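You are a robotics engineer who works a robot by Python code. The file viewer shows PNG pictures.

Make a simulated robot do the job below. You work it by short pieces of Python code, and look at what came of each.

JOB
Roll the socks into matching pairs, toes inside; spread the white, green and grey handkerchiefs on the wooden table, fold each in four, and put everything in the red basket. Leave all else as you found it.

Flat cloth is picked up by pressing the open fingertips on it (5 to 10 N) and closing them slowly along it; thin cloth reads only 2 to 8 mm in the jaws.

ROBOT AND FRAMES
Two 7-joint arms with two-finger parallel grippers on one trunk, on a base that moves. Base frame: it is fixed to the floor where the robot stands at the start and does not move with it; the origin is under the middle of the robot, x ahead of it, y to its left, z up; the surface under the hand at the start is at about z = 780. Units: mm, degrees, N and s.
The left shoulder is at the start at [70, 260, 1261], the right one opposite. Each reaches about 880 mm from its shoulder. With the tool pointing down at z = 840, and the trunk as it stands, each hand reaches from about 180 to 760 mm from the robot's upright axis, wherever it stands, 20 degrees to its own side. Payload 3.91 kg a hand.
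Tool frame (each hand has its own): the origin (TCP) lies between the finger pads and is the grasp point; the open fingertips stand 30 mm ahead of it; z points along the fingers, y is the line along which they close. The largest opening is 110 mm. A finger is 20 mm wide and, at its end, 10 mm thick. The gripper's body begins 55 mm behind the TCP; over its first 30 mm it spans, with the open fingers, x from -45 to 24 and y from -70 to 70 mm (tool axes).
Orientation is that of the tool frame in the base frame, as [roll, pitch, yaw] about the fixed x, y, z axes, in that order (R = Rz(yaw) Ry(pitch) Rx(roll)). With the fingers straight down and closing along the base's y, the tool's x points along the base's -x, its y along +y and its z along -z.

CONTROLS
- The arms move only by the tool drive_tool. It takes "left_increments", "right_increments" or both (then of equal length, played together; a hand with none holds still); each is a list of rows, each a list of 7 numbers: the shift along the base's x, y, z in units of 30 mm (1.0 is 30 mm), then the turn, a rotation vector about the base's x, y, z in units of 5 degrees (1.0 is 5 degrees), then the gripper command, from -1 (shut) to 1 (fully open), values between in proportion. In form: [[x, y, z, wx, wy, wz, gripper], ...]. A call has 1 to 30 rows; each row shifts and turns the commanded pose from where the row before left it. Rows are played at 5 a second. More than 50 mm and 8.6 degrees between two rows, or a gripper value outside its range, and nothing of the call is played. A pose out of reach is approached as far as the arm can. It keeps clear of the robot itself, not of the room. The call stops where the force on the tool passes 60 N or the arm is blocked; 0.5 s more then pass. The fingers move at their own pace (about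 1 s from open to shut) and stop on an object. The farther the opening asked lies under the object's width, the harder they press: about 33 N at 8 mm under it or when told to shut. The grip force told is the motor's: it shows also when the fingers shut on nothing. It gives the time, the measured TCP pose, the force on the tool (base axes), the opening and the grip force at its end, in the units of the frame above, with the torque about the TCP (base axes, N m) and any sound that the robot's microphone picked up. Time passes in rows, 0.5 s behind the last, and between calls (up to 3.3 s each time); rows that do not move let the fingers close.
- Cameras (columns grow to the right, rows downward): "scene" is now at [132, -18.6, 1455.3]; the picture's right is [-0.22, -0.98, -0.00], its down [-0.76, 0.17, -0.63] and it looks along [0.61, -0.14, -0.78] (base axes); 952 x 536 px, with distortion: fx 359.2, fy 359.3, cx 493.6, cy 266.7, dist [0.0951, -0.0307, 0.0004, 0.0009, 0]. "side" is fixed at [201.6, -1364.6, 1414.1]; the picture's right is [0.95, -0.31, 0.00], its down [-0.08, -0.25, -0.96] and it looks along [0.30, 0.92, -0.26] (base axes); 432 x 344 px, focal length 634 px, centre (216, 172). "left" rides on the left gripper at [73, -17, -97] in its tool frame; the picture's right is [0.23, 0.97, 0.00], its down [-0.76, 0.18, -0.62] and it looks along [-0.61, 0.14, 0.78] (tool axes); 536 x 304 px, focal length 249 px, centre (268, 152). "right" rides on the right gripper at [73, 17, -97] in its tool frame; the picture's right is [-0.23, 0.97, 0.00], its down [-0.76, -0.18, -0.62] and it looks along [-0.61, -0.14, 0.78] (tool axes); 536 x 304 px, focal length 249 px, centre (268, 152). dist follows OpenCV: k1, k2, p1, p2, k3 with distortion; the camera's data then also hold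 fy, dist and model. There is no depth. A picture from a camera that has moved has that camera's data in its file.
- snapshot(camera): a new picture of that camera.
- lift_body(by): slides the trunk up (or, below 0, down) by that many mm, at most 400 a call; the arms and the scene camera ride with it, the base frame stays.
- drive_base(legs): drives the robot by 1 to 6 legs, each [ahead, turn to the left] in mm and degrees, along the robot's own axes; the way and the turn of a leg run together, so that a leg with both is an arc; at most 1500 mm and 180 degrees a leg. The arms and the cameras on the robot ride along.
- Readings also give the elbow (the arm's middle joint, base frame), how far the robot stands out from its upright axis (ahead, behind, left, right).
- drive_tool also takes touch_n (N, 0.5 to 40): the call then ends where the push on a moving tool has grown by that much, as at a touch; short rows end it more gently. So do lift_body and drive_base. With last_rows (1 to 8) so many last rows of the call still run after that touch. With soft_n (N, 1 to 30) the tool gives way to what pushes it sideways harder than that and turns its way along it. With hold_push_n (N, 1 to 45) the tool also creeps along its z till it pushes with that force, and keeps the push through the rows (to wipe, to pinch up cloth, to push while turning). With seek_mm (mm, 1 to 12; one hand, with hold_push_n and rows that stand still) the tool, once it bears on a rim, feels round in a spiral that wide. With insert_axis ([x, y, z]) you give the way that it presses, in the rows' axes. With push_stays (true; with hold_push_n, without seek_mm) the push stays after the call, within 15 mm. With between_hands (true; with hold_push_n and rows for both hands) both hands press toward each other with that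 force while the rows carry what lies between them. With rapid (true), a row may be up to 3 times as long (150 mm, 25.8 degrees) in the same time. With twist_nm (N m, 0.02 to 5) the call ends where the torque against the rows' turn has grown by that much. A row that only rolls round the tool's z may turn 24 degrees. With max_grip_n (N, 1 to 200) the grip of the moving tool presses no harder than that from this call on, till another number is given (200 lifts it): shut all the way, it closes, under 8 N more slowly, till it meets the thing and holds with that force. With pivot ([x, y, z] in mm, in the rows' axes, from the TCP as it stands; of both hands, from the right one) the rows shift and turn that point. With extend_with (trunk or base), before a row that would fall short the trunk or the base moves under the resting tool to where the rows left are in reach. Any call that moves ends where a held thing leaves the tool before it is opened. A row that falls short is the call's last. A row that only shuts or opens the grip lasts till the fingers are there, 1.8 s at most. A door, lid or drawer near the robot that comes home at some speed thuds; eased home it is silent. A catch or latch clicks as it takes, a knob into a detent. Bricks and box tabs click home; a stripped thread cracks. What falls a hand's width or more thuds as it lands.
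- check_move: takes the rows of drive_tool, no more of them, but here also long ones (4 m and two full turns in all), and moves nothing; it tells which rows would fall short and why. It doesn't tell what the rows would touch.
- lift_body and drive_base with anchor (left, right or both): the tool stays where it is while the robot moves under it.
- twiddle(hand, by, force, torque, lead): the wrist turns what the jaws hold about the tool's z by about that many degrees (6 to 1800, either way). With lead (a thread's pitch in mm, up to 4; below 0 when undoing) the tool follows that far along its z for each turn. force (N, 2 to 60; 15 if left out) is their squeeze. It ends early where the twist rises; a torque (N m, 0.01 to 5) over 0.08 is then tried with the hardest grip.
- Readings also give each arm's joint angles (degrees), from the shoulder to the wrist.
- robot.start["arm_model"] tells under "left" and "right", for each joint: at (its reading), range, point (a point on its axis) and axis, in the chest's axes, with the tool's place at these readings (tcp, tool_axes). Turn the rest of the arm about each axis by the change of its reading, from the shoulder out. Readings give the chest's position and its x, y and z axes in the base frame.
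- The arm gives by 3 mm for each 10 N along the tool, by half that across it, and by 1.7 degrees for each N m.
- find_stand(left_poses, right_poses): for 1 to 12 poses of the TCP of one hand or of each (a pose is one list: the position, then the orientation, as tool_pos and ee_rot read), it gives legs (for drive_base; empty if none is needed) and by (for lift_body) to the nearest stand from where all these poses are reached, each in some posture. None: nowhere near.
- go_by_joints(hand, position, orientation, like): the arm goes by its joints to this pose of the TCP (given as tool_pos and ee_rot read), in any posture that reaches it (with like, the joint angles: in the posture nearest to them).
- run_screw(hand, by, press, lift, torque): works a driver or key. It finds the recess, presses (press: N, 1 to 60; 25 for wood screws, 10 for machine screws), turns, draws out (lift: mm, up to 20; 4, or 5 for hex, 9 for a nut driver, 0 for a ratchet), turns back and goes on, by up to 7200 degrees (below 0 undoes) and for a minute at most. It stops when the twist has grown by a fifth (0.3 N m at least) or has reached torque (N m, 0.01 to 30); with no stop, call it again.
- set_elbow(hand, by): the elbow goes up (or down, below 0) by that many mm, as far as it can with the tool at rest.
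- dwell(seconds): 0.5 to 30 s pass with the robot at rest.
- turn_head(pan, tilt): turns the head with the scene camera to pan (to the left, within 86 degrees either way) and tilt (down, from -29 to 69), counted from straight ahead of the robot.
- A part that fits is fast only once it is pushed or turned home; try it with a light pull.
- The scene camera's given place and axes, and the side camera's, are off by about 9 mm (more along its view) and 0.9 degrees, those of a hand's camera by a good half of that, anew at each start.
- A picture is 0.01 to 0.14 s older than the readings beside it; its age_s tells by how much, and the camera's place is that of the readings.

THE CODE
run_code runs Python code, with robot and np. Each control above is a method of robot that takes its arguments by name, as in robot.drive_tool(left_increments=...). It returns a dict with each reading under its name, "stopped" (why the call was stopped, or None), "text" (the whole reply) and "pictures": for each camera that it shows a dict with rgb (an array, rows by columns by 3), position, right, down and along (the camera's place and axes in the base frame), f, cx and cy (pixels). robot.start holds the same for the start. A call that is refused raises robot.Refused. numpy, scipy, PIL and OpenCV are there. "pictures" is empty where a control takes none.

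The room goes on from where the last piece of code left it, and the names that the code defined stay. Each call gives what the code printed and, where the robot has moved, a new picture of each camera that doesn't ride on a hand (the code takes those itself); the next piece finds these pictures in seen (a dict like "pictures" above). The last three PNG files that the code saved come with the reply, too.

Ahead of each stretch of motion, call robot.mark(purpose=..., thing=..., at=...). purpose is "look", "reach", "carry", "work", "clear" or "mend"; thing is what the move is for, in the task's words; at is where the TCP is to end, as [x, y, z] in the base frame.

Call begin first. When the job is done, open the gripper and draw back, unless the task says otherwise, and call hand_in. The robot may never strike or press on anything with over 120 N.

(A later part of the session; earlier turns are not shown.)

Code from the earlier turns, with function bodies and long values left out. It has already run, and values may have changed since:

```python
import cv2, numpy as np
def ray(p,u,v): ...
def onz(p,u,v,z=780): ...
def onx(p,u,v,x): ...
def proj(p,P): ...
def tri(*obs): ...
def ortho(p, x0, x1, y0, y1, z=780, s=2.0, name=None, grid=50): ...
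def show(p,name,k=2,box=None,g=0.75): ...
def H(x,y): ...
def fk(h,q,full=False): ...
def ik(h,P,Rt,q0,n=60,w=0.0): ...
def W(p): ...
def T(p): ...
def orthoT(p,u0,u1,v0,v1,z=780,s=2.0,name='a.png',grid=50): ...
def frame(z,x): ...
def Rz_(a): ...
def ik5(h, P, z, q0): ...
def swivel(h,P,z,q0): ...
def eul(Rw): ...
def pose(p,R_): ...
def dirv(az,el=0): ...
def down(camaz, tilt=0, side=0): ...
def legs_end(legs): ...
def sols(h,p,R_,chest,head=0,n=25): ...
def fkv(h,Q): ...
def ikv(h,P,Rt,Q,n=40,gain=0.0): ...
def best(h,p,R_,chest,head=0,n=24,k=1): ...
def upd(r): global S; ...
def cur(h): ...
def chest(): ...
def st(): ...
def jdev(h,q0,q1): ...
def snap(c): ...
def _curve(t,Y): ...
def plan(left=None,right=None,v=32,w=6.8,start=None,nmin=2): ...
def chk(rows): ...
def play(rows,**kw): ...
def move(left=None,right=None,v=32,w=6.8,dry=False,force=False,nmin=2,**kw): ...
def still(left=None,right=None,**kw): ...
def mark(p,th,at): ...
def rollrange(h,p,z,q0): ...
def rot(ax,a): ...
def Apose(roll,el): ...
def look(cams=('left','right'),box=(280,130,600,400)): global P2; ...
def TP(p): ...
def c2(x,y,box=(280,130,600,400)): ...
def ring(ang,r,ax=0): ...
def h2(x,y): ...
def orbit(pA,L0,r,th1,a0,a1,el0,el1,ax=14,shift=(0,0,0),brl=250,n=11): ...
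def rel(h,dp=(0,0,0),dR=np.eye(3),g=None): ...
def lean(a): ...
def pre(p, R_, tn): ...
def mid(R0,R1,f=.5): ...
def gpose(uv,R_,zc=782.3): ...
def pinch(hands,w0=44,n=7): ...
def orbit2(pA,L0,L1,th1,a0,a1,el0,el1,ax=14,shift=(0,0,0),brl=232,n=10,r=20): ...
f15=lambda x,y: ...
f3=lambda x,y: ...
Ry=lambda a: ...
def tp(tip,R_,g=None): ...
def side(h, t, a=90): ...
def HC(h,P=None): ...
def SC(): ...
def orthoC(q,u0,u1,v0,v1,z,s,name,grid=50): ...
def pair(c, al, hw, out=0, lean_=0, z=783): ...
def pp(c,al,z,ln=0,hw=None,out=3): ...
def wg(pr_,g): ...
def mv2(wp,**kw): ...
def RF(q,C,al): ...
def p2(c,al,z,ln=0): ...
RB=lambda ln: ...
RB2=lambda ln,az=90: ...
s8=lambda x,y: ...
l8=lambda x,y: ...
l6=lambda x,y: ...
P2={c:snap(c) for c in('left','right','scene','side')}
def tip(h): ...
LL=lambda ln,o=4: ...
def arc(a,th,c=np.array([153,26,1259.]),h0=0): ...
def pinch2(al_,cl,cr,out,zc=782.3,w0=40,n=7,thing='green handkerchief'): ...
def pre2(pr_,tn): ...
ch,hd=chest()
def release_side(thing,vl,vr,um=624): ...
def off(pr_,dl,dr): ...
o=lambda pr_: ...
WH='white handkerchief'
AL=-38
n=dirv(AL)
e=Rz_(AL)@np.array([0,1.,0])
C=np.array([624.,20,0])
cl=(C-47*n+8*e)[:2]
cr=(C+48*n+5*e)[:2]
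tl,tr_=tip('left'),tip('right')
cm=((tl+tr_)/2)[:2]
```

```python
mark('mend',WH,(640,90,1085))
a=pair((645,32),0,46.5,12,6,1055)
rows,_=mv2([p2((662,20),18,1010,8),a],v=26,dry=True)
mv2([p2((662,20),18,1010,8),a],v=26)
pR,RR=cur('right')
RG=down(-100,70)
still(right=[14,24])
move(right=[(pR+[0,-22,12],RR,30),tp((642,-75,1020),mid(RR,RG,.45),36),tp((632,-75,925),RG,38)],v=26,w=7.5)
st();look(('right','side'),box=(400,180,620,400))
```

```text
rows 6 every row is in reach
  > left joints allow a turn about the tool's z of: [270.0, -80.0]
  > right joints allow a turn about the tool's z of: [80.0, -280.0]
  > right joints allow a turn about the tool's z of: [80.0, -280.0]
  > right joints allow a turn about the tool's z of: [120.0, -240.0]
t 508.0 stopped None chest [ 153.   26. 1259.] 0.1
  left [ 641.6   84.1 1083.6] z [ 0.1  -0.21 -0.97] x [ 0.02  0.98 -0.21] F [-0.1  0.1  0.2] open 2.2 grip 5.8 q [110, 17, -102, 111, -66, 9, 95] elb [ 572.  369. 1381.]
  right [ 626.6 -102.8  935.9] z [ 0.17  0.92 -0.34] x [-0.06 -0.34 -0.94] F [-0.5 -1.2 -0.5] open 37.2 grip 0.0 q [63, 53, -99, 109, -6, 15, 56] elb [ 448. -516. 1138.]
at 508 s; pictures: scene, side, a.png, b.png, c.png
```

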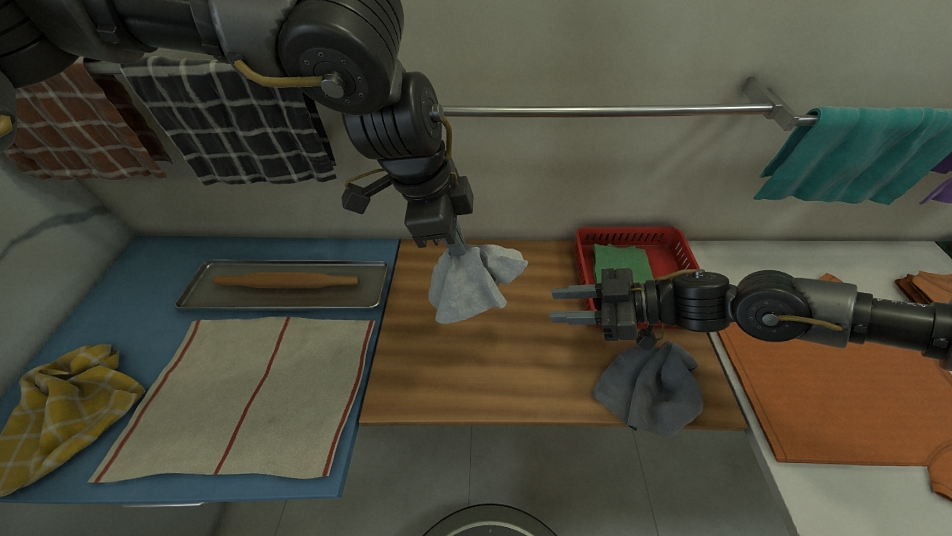

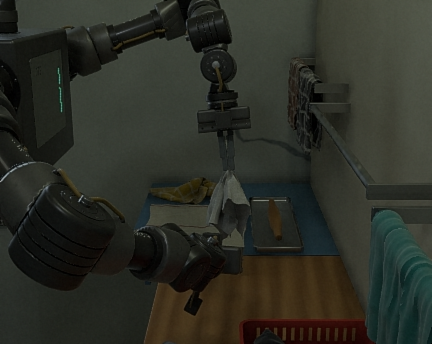

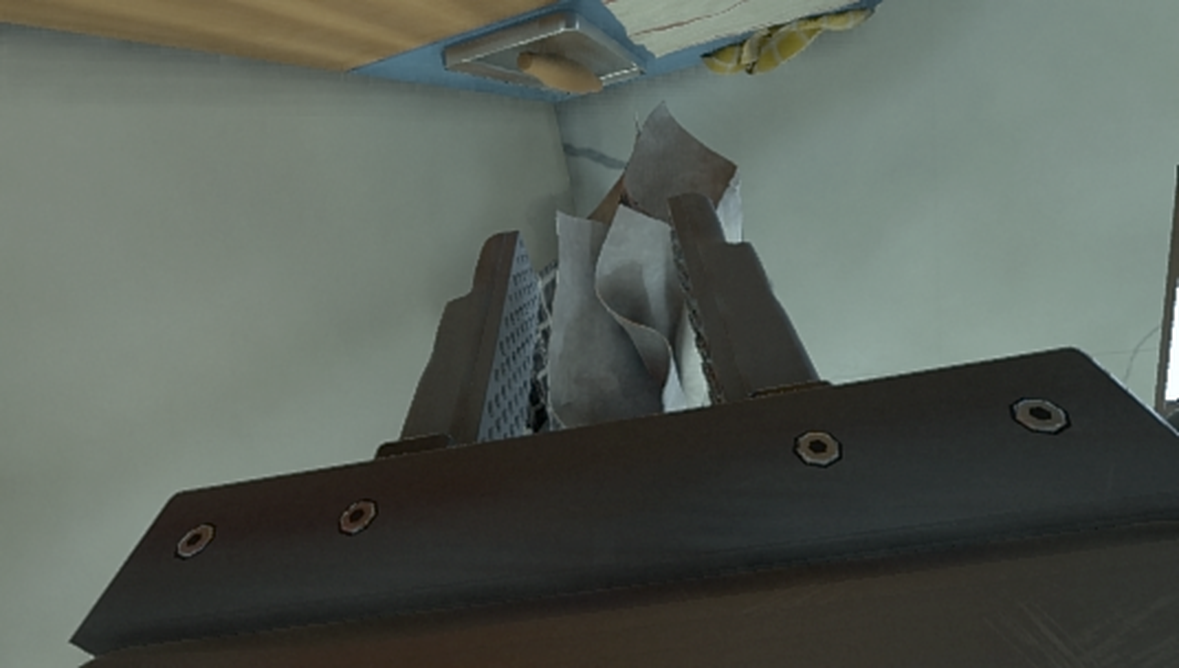

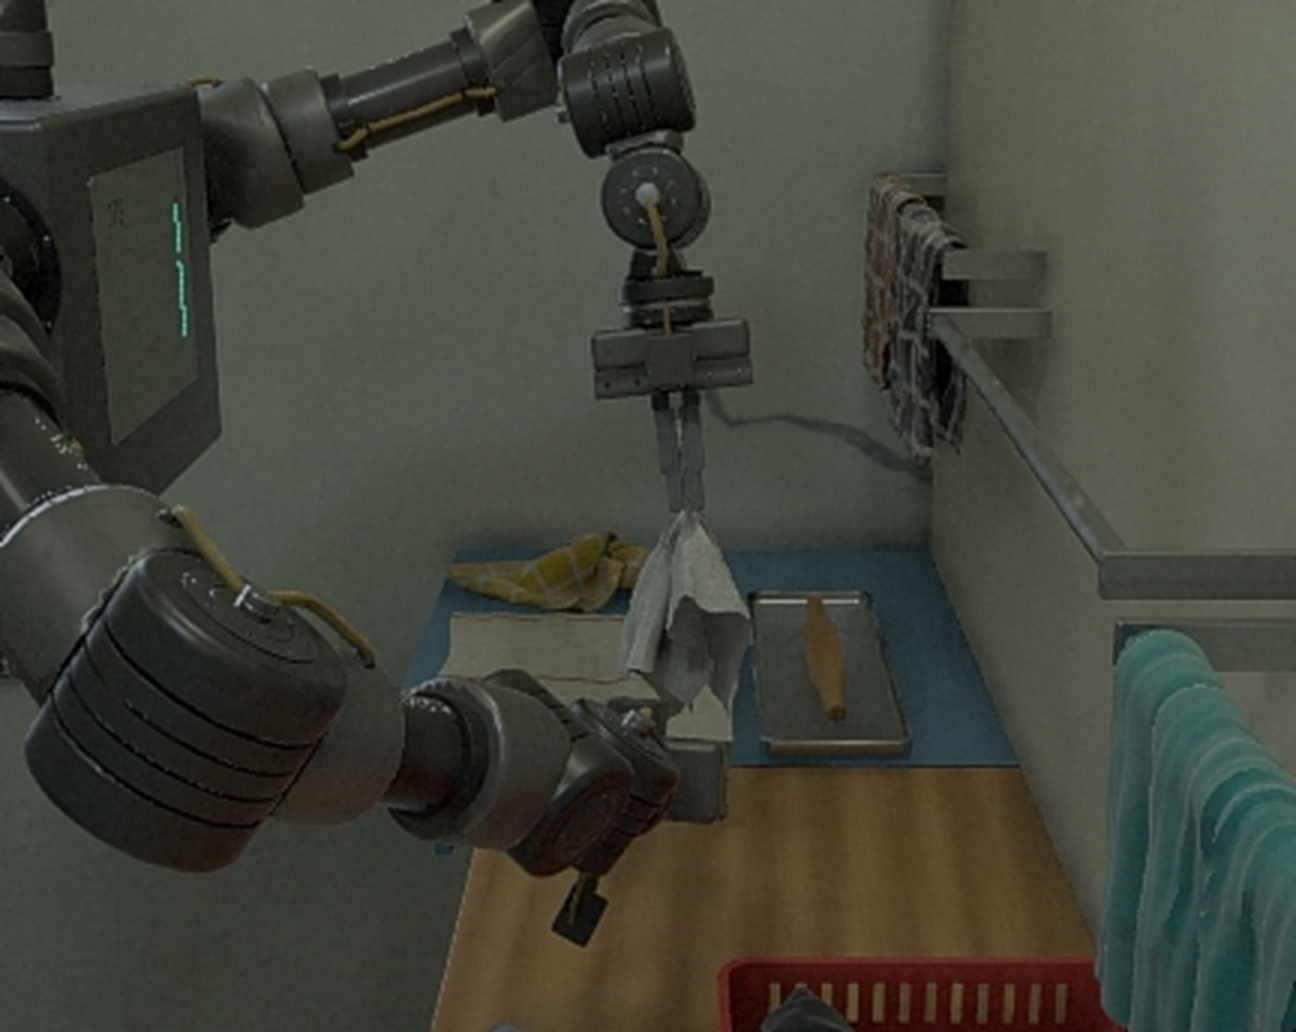

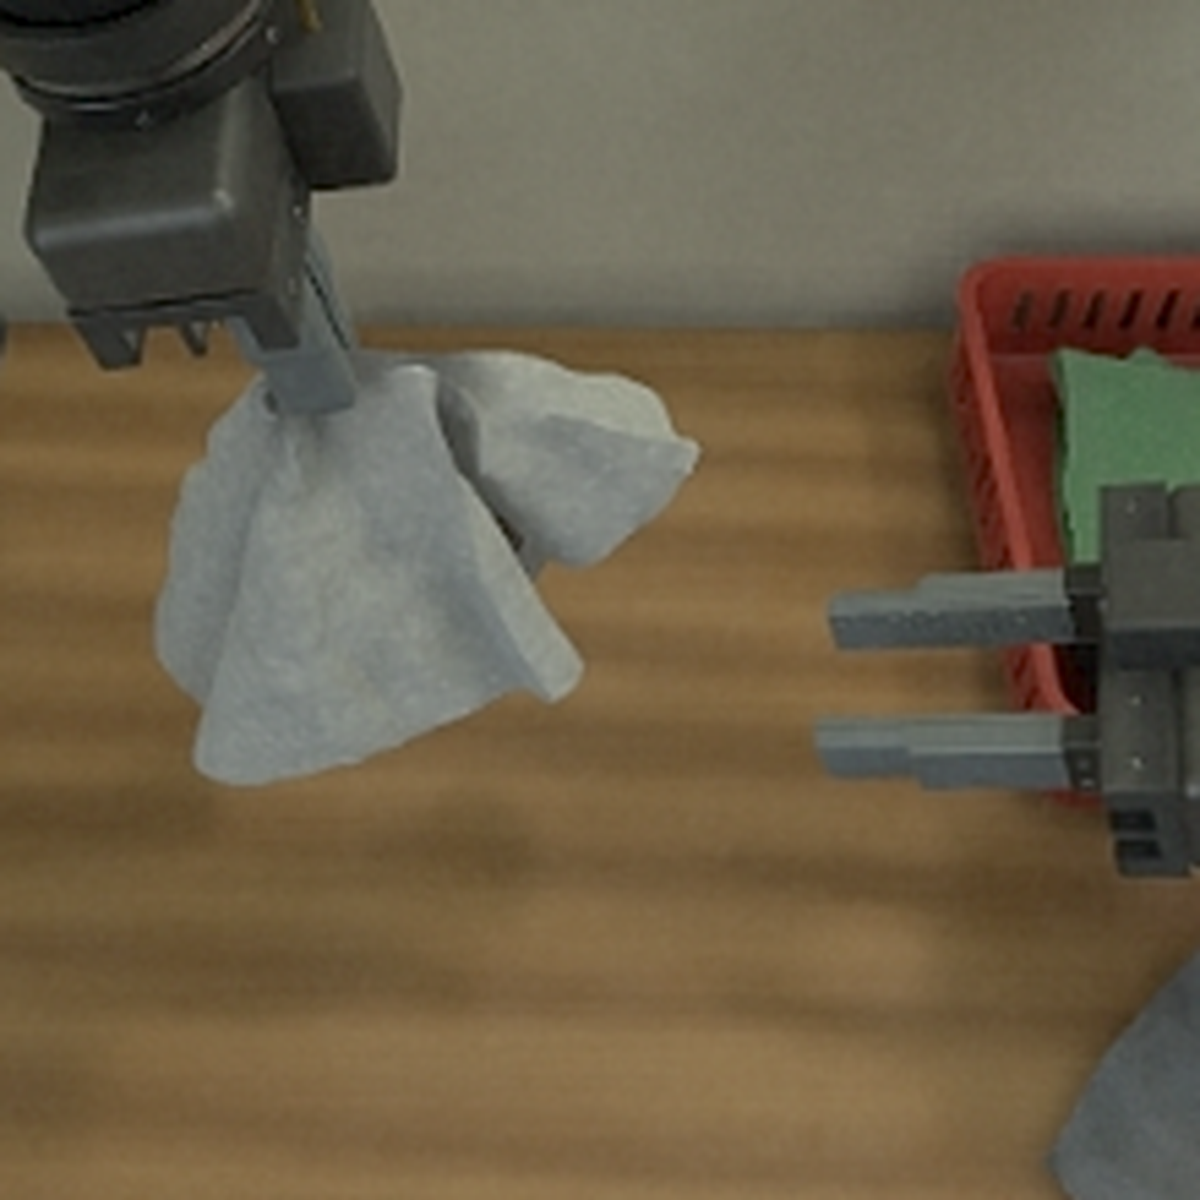

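```python
show(P2['side'],'a.png',12,(195,165,275,255));show(P2['left'],'b.png',2.2);show(P2['right'],'c.png',7,(220,30,370,200))
q=HC('right');qs=TP(P2['side']);print(tip('left'),q['position'])
print(proj(qs,tip('left')))
for nm,px in[('A2',(557,211)),('A1',(619,204)),('B1',(663,100)),('B2',(636,118))]:
    o,r=ray(q,*h2(*px));print(nm,[( (o+r*t).round().tolist(),round(np.linalg.norm(o+r*t-tip('left'))),np.round(proj(qs,o+r*t),1).tolist()) for t in(200,240,280,320)])
```

```text
[ 644.70667416   77.85829942 1054.42172177] [ 592.32452387 -213.65623267  905.17997015]
[[229.4752748  174.03077644]]
A2 [([658.0, -25.0, 921.0], 170, [[235.4, 251.7]]), ([671.0, 12.0, 924.0], 149, [[241.7, 243.4]]), ([684.0, 50.0, 927.0], 137, [[247.7, 235.5]]), ([698.0, 88.0, 930.0], 136, [[253.4, 228.0]])]
A1 [([637.0, -20.0, 923.0], 164, [[224.9, 249.4]]), ([646.0, 19.0, 927.0], 141, [[229.5, 240.7]]), ([655.0, 58.0, 930.0], 126, [[233.8, 232.5]]), ([664.0, 97.0, 934.0], 124, [[237.8, 224.7]])]
B1 [([616.0, -15.0, 893.0], 189, [[214.8, 262.2]]), ([621.0, 24.0, 890.0], 174, [[217.6, 255.8]]), ([626.0, 64.0, 888.0], 168, [[220.3, 249.7]]), ([631.0, 103.0, 885.0], 171, [[222.8, 243.9]])]
B2 [([626.0, -17.0, 896.0], 185, [[219.5, 261.0]]), ([633.0, 23.0, 895.0], 169, [[223.1, 254.3]]), ([639.0, 62.0, 893.0], 162, [[226.6, 248.0]]), ([646.0, 101.0, 891.0], 165, [[229.8, 242.0]])]
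at 508 s; pictures: a.png, b.png, c.png
```

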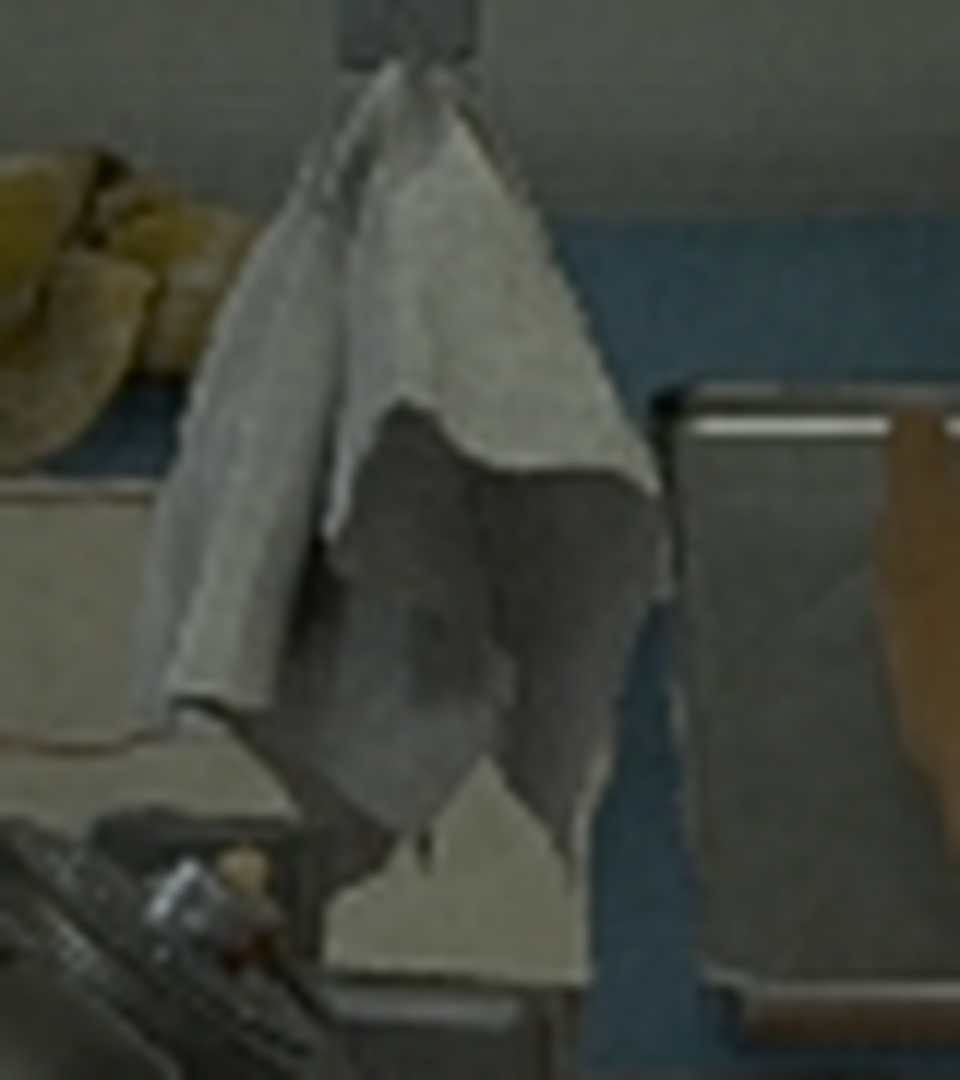

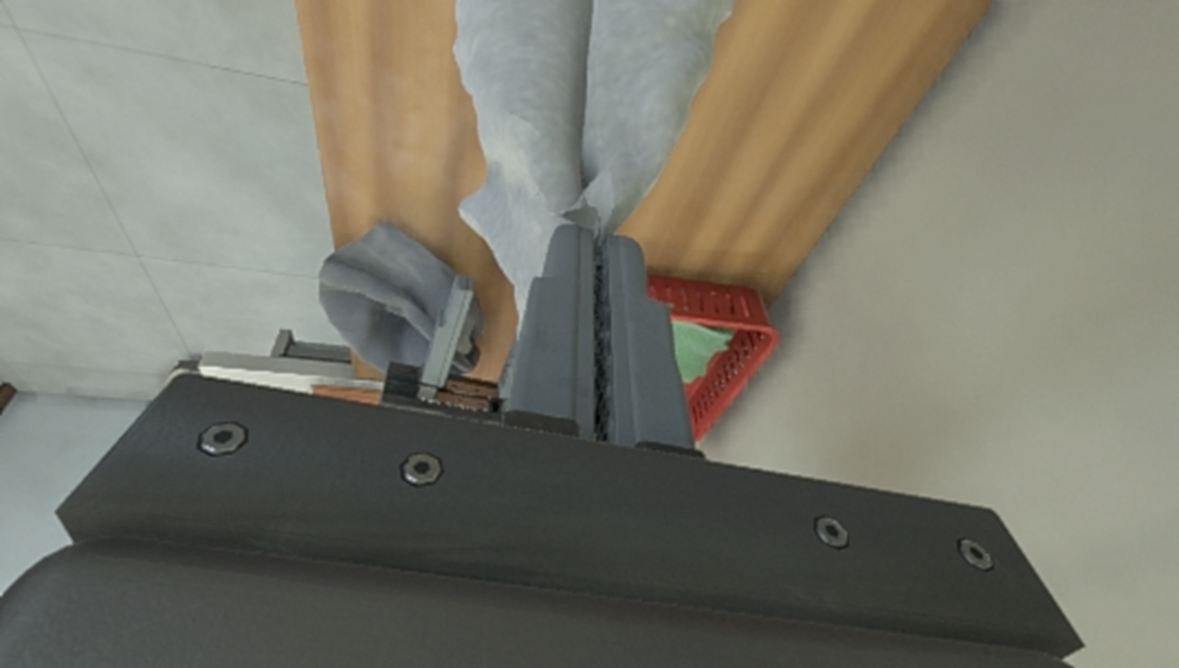

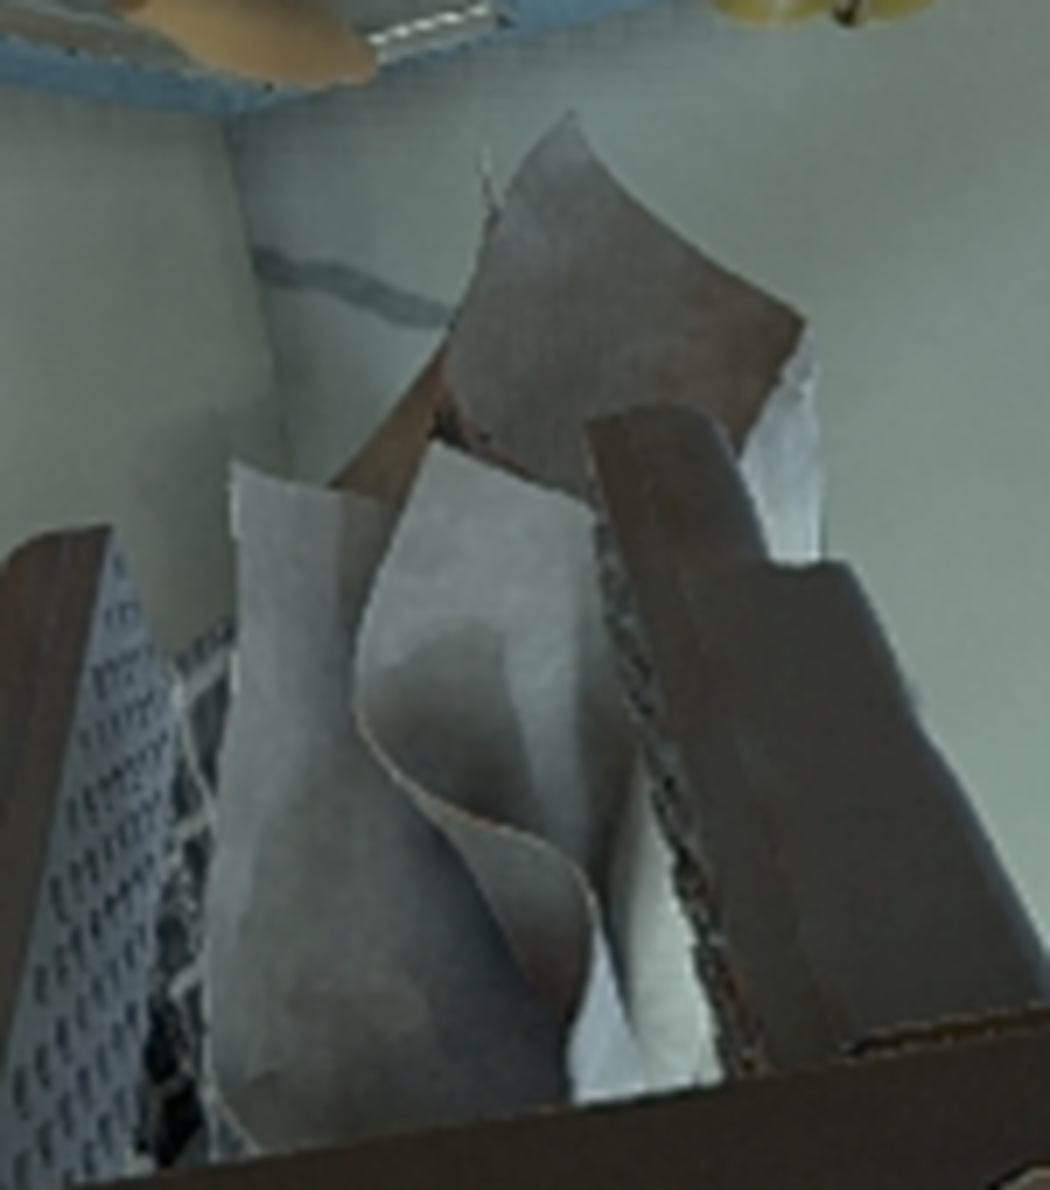

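```python
def sd(x,y):return 195+(x+.5)/12-.5+0.4,165+(y+.5)/12-.5+3.8
def rc(x,y):return 220+(x+.5)/7-.5,30+(y+.5)/7-.5
def edir(q1,a1,b1,q2,a2,b2):
    n1=np.cross(ray(q1,*a1)[1],ray(q1,*b1)[1]);n2=np.cross(ray(q2,*a2)[1],ray(q2,*b2)[1]);d=np.cross(n1/np.linalg.norm(n1),n2/np.linalg.norm(n2));s=np.linalg.norm(d);d/=s
    return (d if d[2]>0 else -d).round(2),round(s,2)
print('A2',tri((q,*rc(232,463)),(qs,*sd(572,885))))
print('A1',tri((q,*rc(438,442)),(qs,*sd(410,835))))
print('e1 end',tri((q,*rc(205,1050)),(qs,*sd(660,495))))
print('A2 e1',edir(q,rc(232,463),rc(232,700),qs,sd(575,885),sd(615,720)))
print('A2 e2',edir(q,rc(232,463),rc(395,500),qs,sd(572,880),sd(490,757)))
print('A1 e1',edir(q,rc(438,442),rc(365,620),qs,sd(415,835),sd(505,700)))
print('A1 e2',edir(q,rc(438,442),rc(590,505),qs,sd(405,835),sd(300,770)))
sc=SC()
for nm,px in[('midA',(695,450)),('l1',(580,568)),('l2',(555,700))]:
    o,r=ray(sc,*c2(*px,(400,180,620,400)));print(nm,[(o+r*(z-o[2])/r[2]).round().tolist() for z in(940,960,980,1000)])
```

```text
A2 (array([673.26683066,  17.71585993, 924.26959196]), [0.2, 0.2])
A1 (array([645.97274404,  29.00068191, 928.36512089]), [1.2, 1.2])
e1 end (array([ 688.22540348,   -4.36476383, 1002.34893901]), [1.7, 1.7])
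A2 e1 (array([ 0.19, -0.16,  0.97]), np.float64(0.21))
A2 e2 (array([-0.43,  0.82,  0.37]), np.float64(0.66))
A1 e1 (array([0.51, 0.61, 0.6 ]), np.float64(0.08))
A1 e2 (array([-0.84,  0.01,  0.54]), np.float64(0.49))
midA [[717.0, -38.0, 940.0], [701.0, -36.0, 960.0], [684.0, -34.0, 980.0], [668.0, -31.0, 1000.0]]
l1 [[668.0, 2.0, 940.0], [653.0, 2.0, 960.0], [639.0, 3.0, 980.0], [624.0, 4.0, 1000.0]]
l2 [[618.0, 10.0, 940.0], [605.0, 11.0, 960.0], [592.0, 11.0, 980.0], [580.0, 12.0, 1000.0]]
at 508 s; pictures: none, as the robot has not moved
```

```python
RG=down(-66,79);print(RG.round(2))
h_=dirv(116);nn=dirv(26)
tg=np.array([674.,17.5,924])+17*h_+[2,0,13]+5*nn
print(tg)
mark('mend',WH,tg-30*RG[:,2])
move(right=[tp(tg-65*RG[:,2]+[-12,0,-4],mid(cur('right')[1],RG,.7),30),tp(tg-36*RG[:,2],RG,26)],v=22)
st();look(('right','side'),box=(400,180,620,400));show(P2['right'],'b.png',7,(200,30,350,180))
```

```text
[[ 0.08 -0.91 -0.4 ]
 [-0.17 -0.41  0.9 ]
 [-0.98  0.   -0.19]]
[673.04166074  34.97135452 937.        ]
  > right joints allow a turn about the tool's z of: [180.0, -300.0]
t 509.8 stopped None chest [ 153.   26. 1259.] 0.1
  left [ 641.8   84.4 1083.7] z [ 0.1  -0.21 -0.97] x [ 0.02  0.98 -0.21] F [ 0.2 -0.   0. ] open 2.2 grip 5.7 q [110, 17, -102, 111, -66, 9, 95] elb [ 572.  369. 1381.]
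  right [699.7 -23.7 949.3] z [-0.4   0.9  -0.19] x [ 0.08 -0.17 -0.98] F [-0.6 -1.6 -0.7] open 26.4 grip 0.1 q [73, 23, -105, 63, -17, 67, 48] elb [ 565. -355. 1144.]
at 510 s; pictures: scene, side, a.png, c.png, b.png
```

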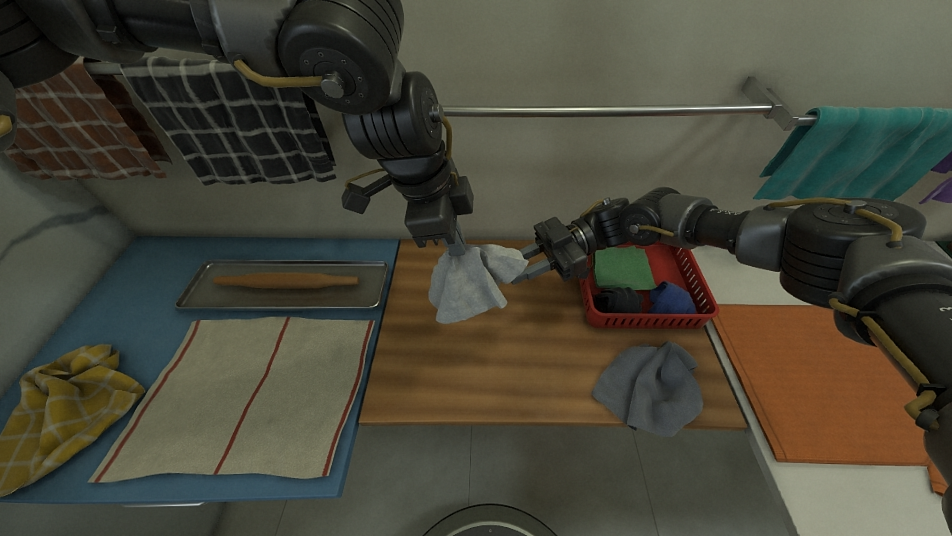

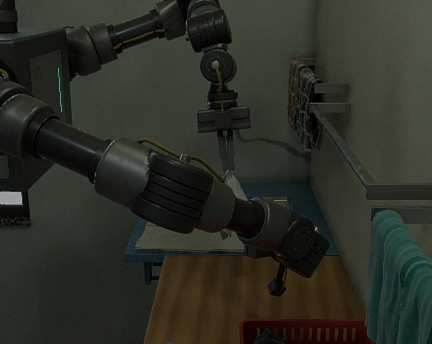

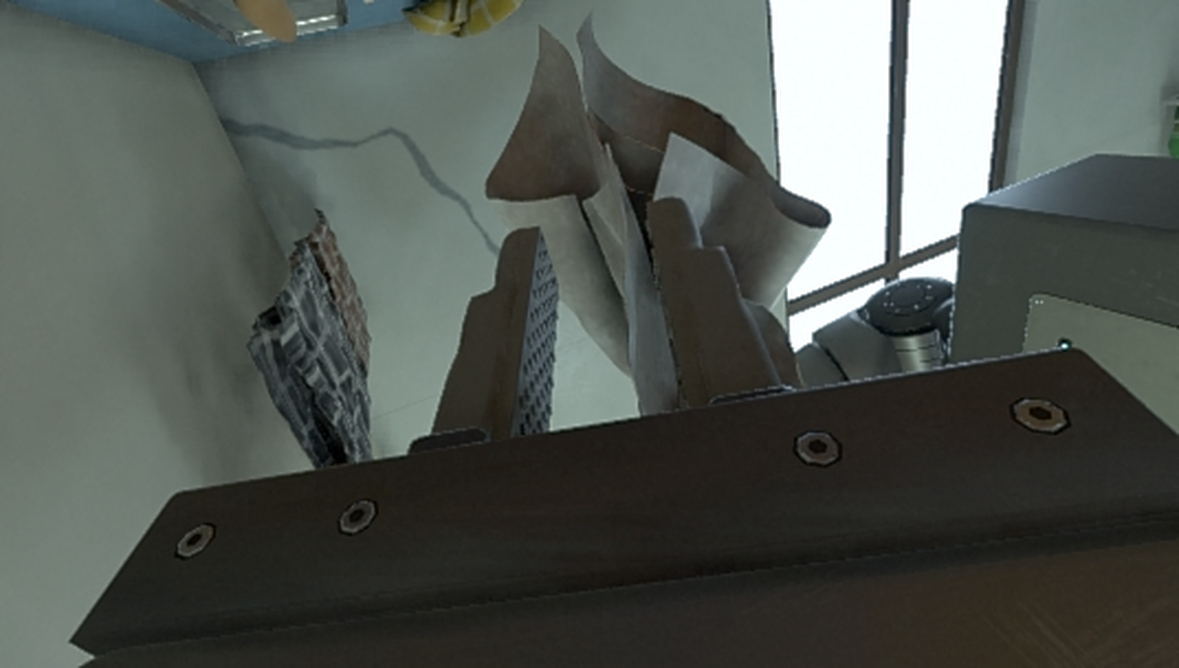

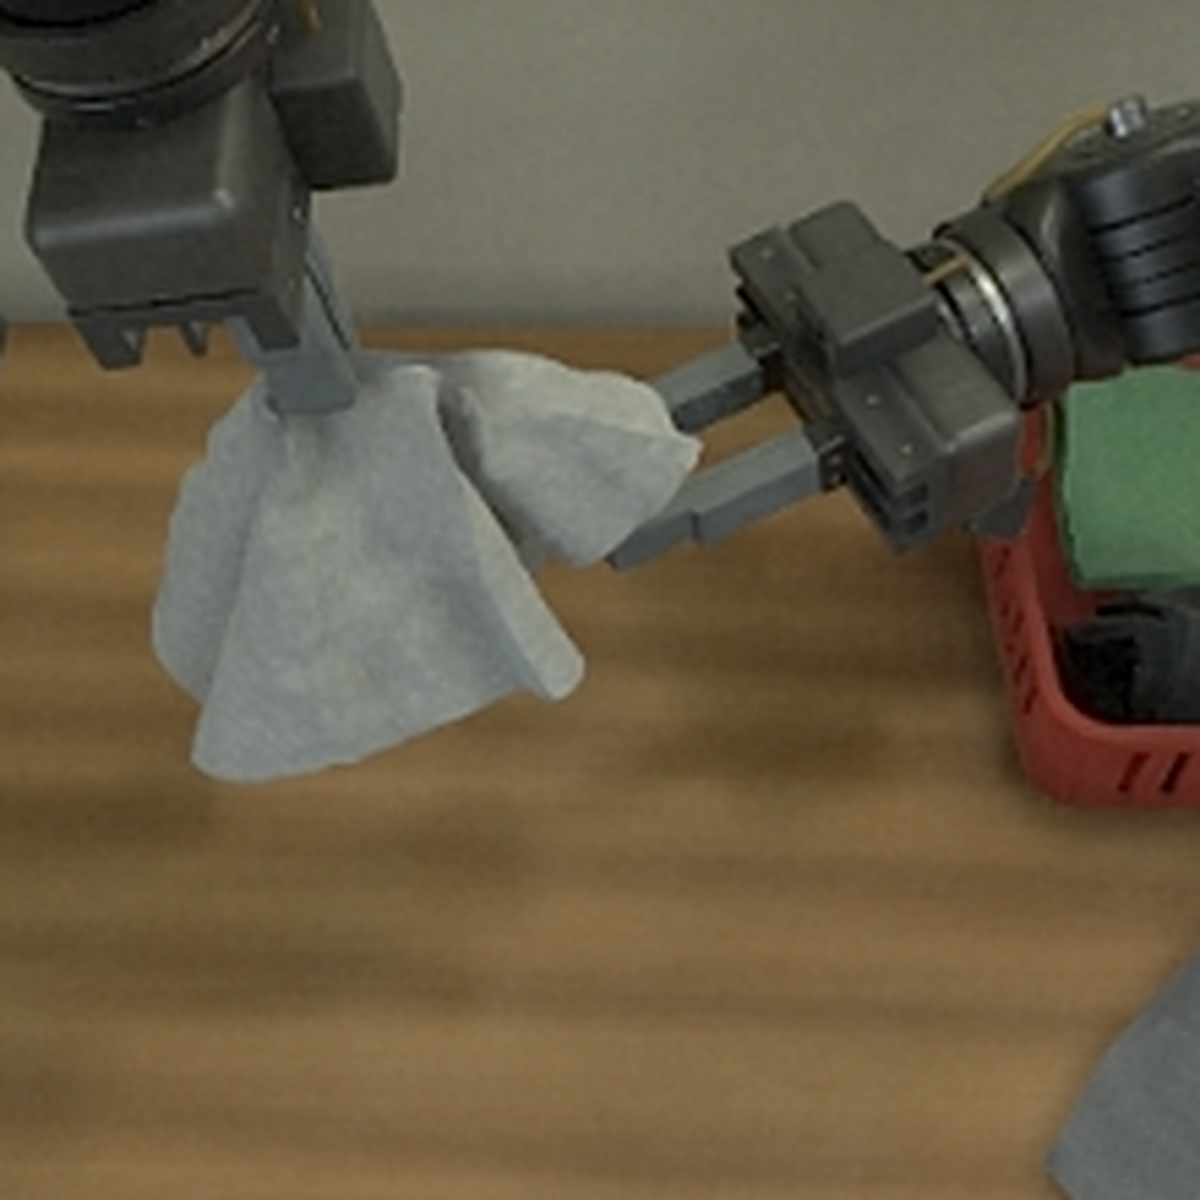

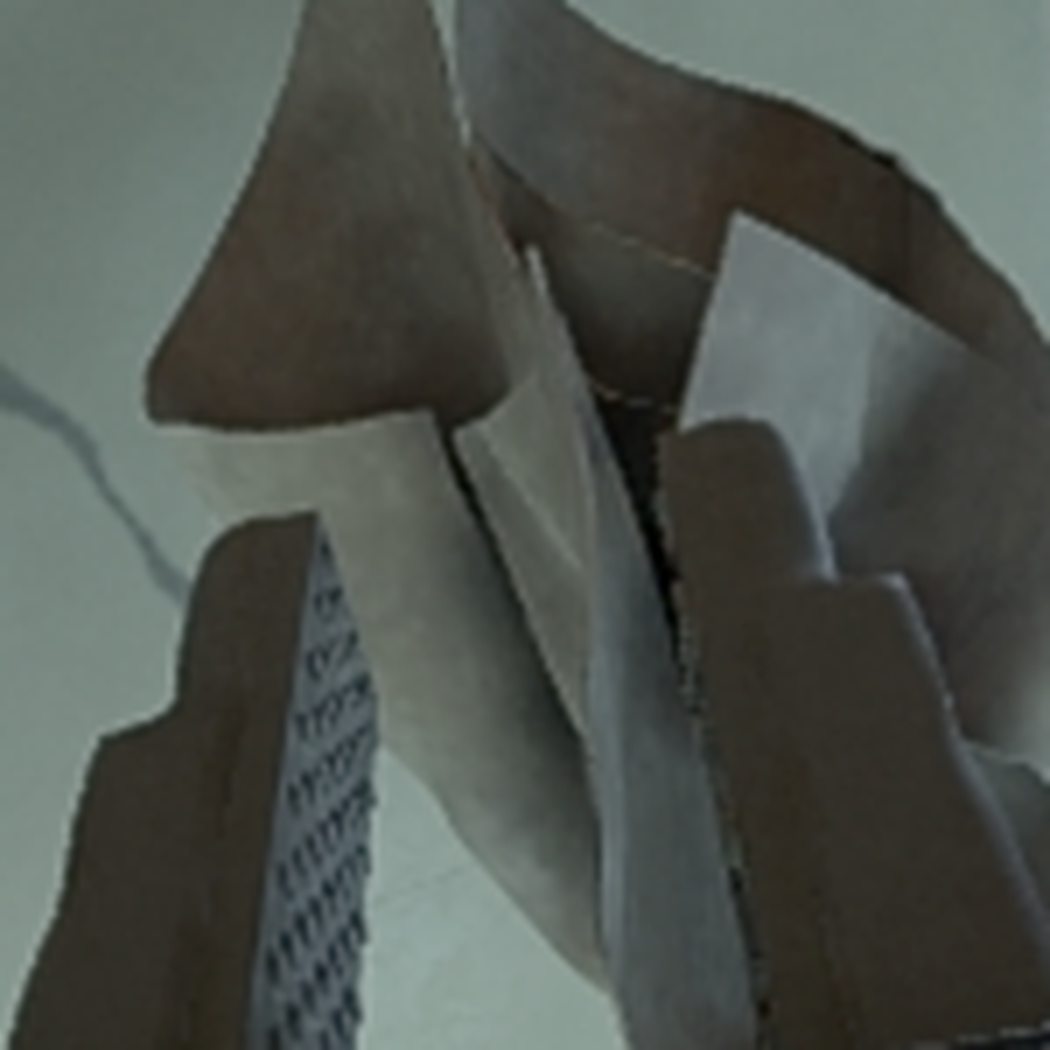

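```python
q2=HC('right');X,er=tri((q,*rc(232,463)),(q2,200+530.5/7-.5,30+245.5/7-.5));print(X,er)
p,R_=cur('right');print('in tool',(R_.T@(X-tip('right'))).round(1))
print('A1',(R_.T@(tri((q,*rc(438,442)),(q2,200+738.5/7-.5,30+210.5/7-.5))[0]-tip('right'))).round(1))
loc=R_.T@(X-tip('right'))
if abs(loc[1])<10 and 5<loc[2]<35:
    tg=tip('right')+R_@np.array([loc[0]-14,0,loc[2]+19])
    move(right=[tp(tg,R_,26)],v=14);still(right=[14,0,0]);st();look(('right','side'),box=(400,180,620,400))
```

```text
[673.89360506  19.25375986 923.78298247] [0.5, 0.5]
in tool [15.3  6.1 23.7]
A1 [ 7.2 25.5 44. ]
  > right joints allow a turn about the tool's z of: [170.0, -280.0]
  > right joints allow a turn about the tool's z of: [170.0, -280.0]
t 513.9 stopped None chest [ 153.   26. 1259.] 0.1
  left [ 641.6   84.1 1083.7] z [ 0.1  -0.21 -0.97] x [ 0.02  0.98 -0.21] F [-0.2 -0.1 -0.1] open 2.2 grip 6.0 q [110, 17, -102, 111, -66, 9, 95] elb [ 572.  369. 1381.]
  right [682.7  14.3 940.1] z [-0.4   0.9  -0.19] x [ 0.08 -0.18 -0.98] F [-0.5 -0.8 -0.7] open 1.9 grip 32.9 q [71, 21, -103, 66, -17, 61, 48] elb [ 565. -340. 1132.]
at 514 s; pictures: scene, side, a.png, b.png, c.png
```

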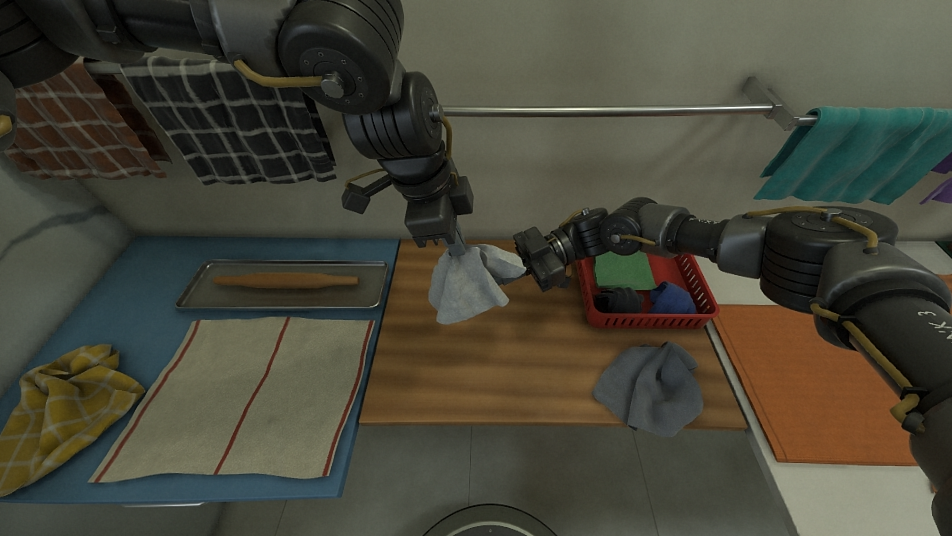

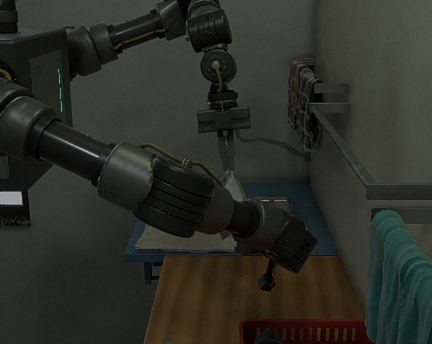

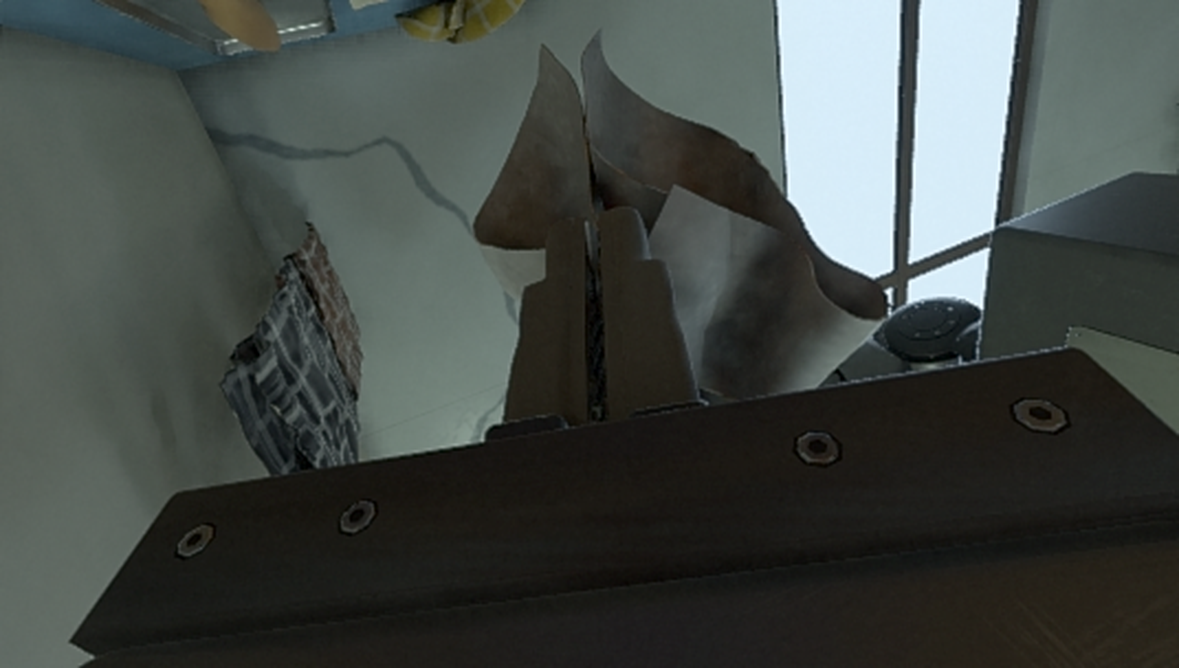

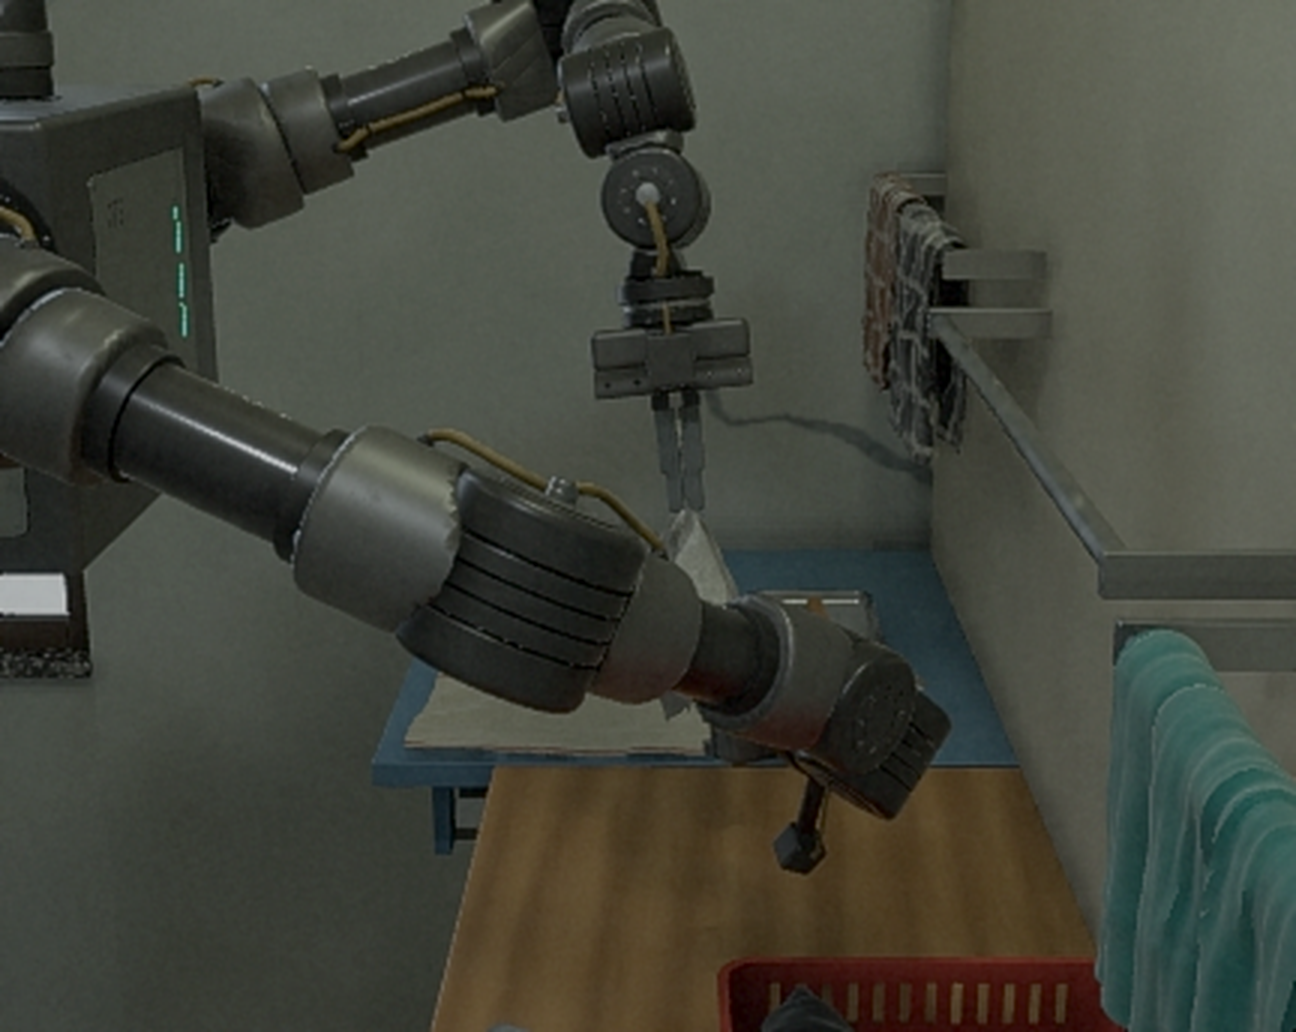

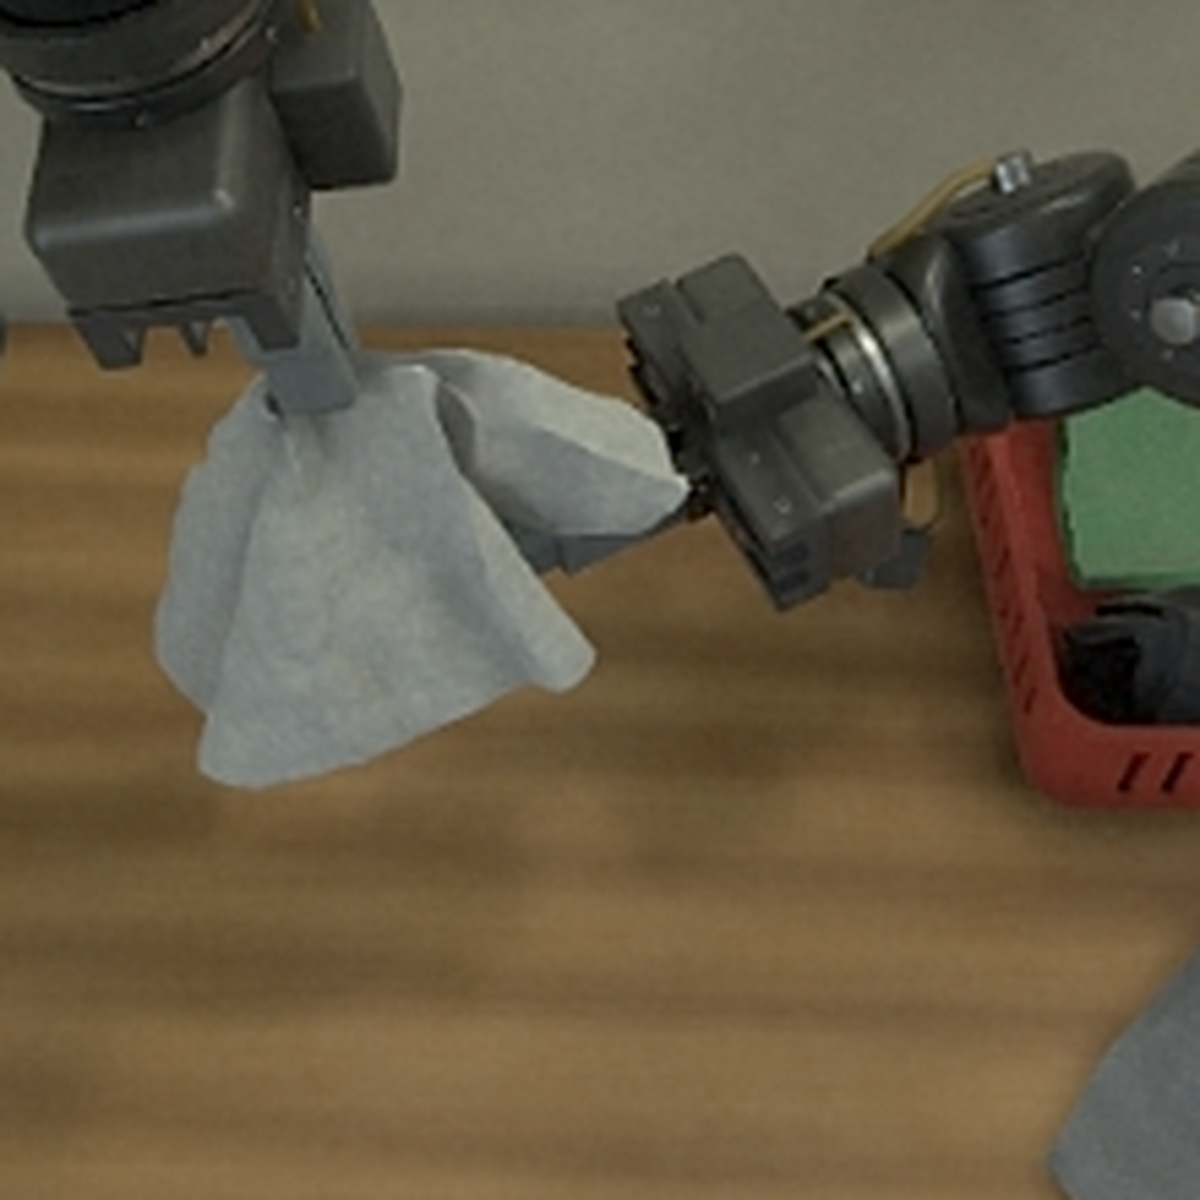

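```python
RH=Ry(-30)@down(-90,12);LG=down(105,72)
pL,RL=cur('left');pR,RR=cur('right')
r1=[tp((668,-12,975),mid(RR,RH,.25),0),tp((660,-40,1030),mid(RR,RH,.55),0)]
r2=[tp((650,-25,1100),mid(RR,RH,.85),0),tp((645,0,1140),RH,0),tp((645,10,1150),RH,0)]
l2=[(pL+[0,45,15],RL,30),tp((630,185,1010),mid(RL,LG,.55),36),tp((620,150,930),LG,36)]
move(right=r1+r2,v=28,dry=True);move(left=l2,dry=True);print(best('right',*tp((645,10,1150),RH)[:2],ch,hd) if 'best' in globals() else '')
```

```text
rows 13 every row is in reach
rows 11 every row is in reach
(20, [129, 10, -105, 124, -63, -5, 112])
at 514 s; pictures: scene, side
```

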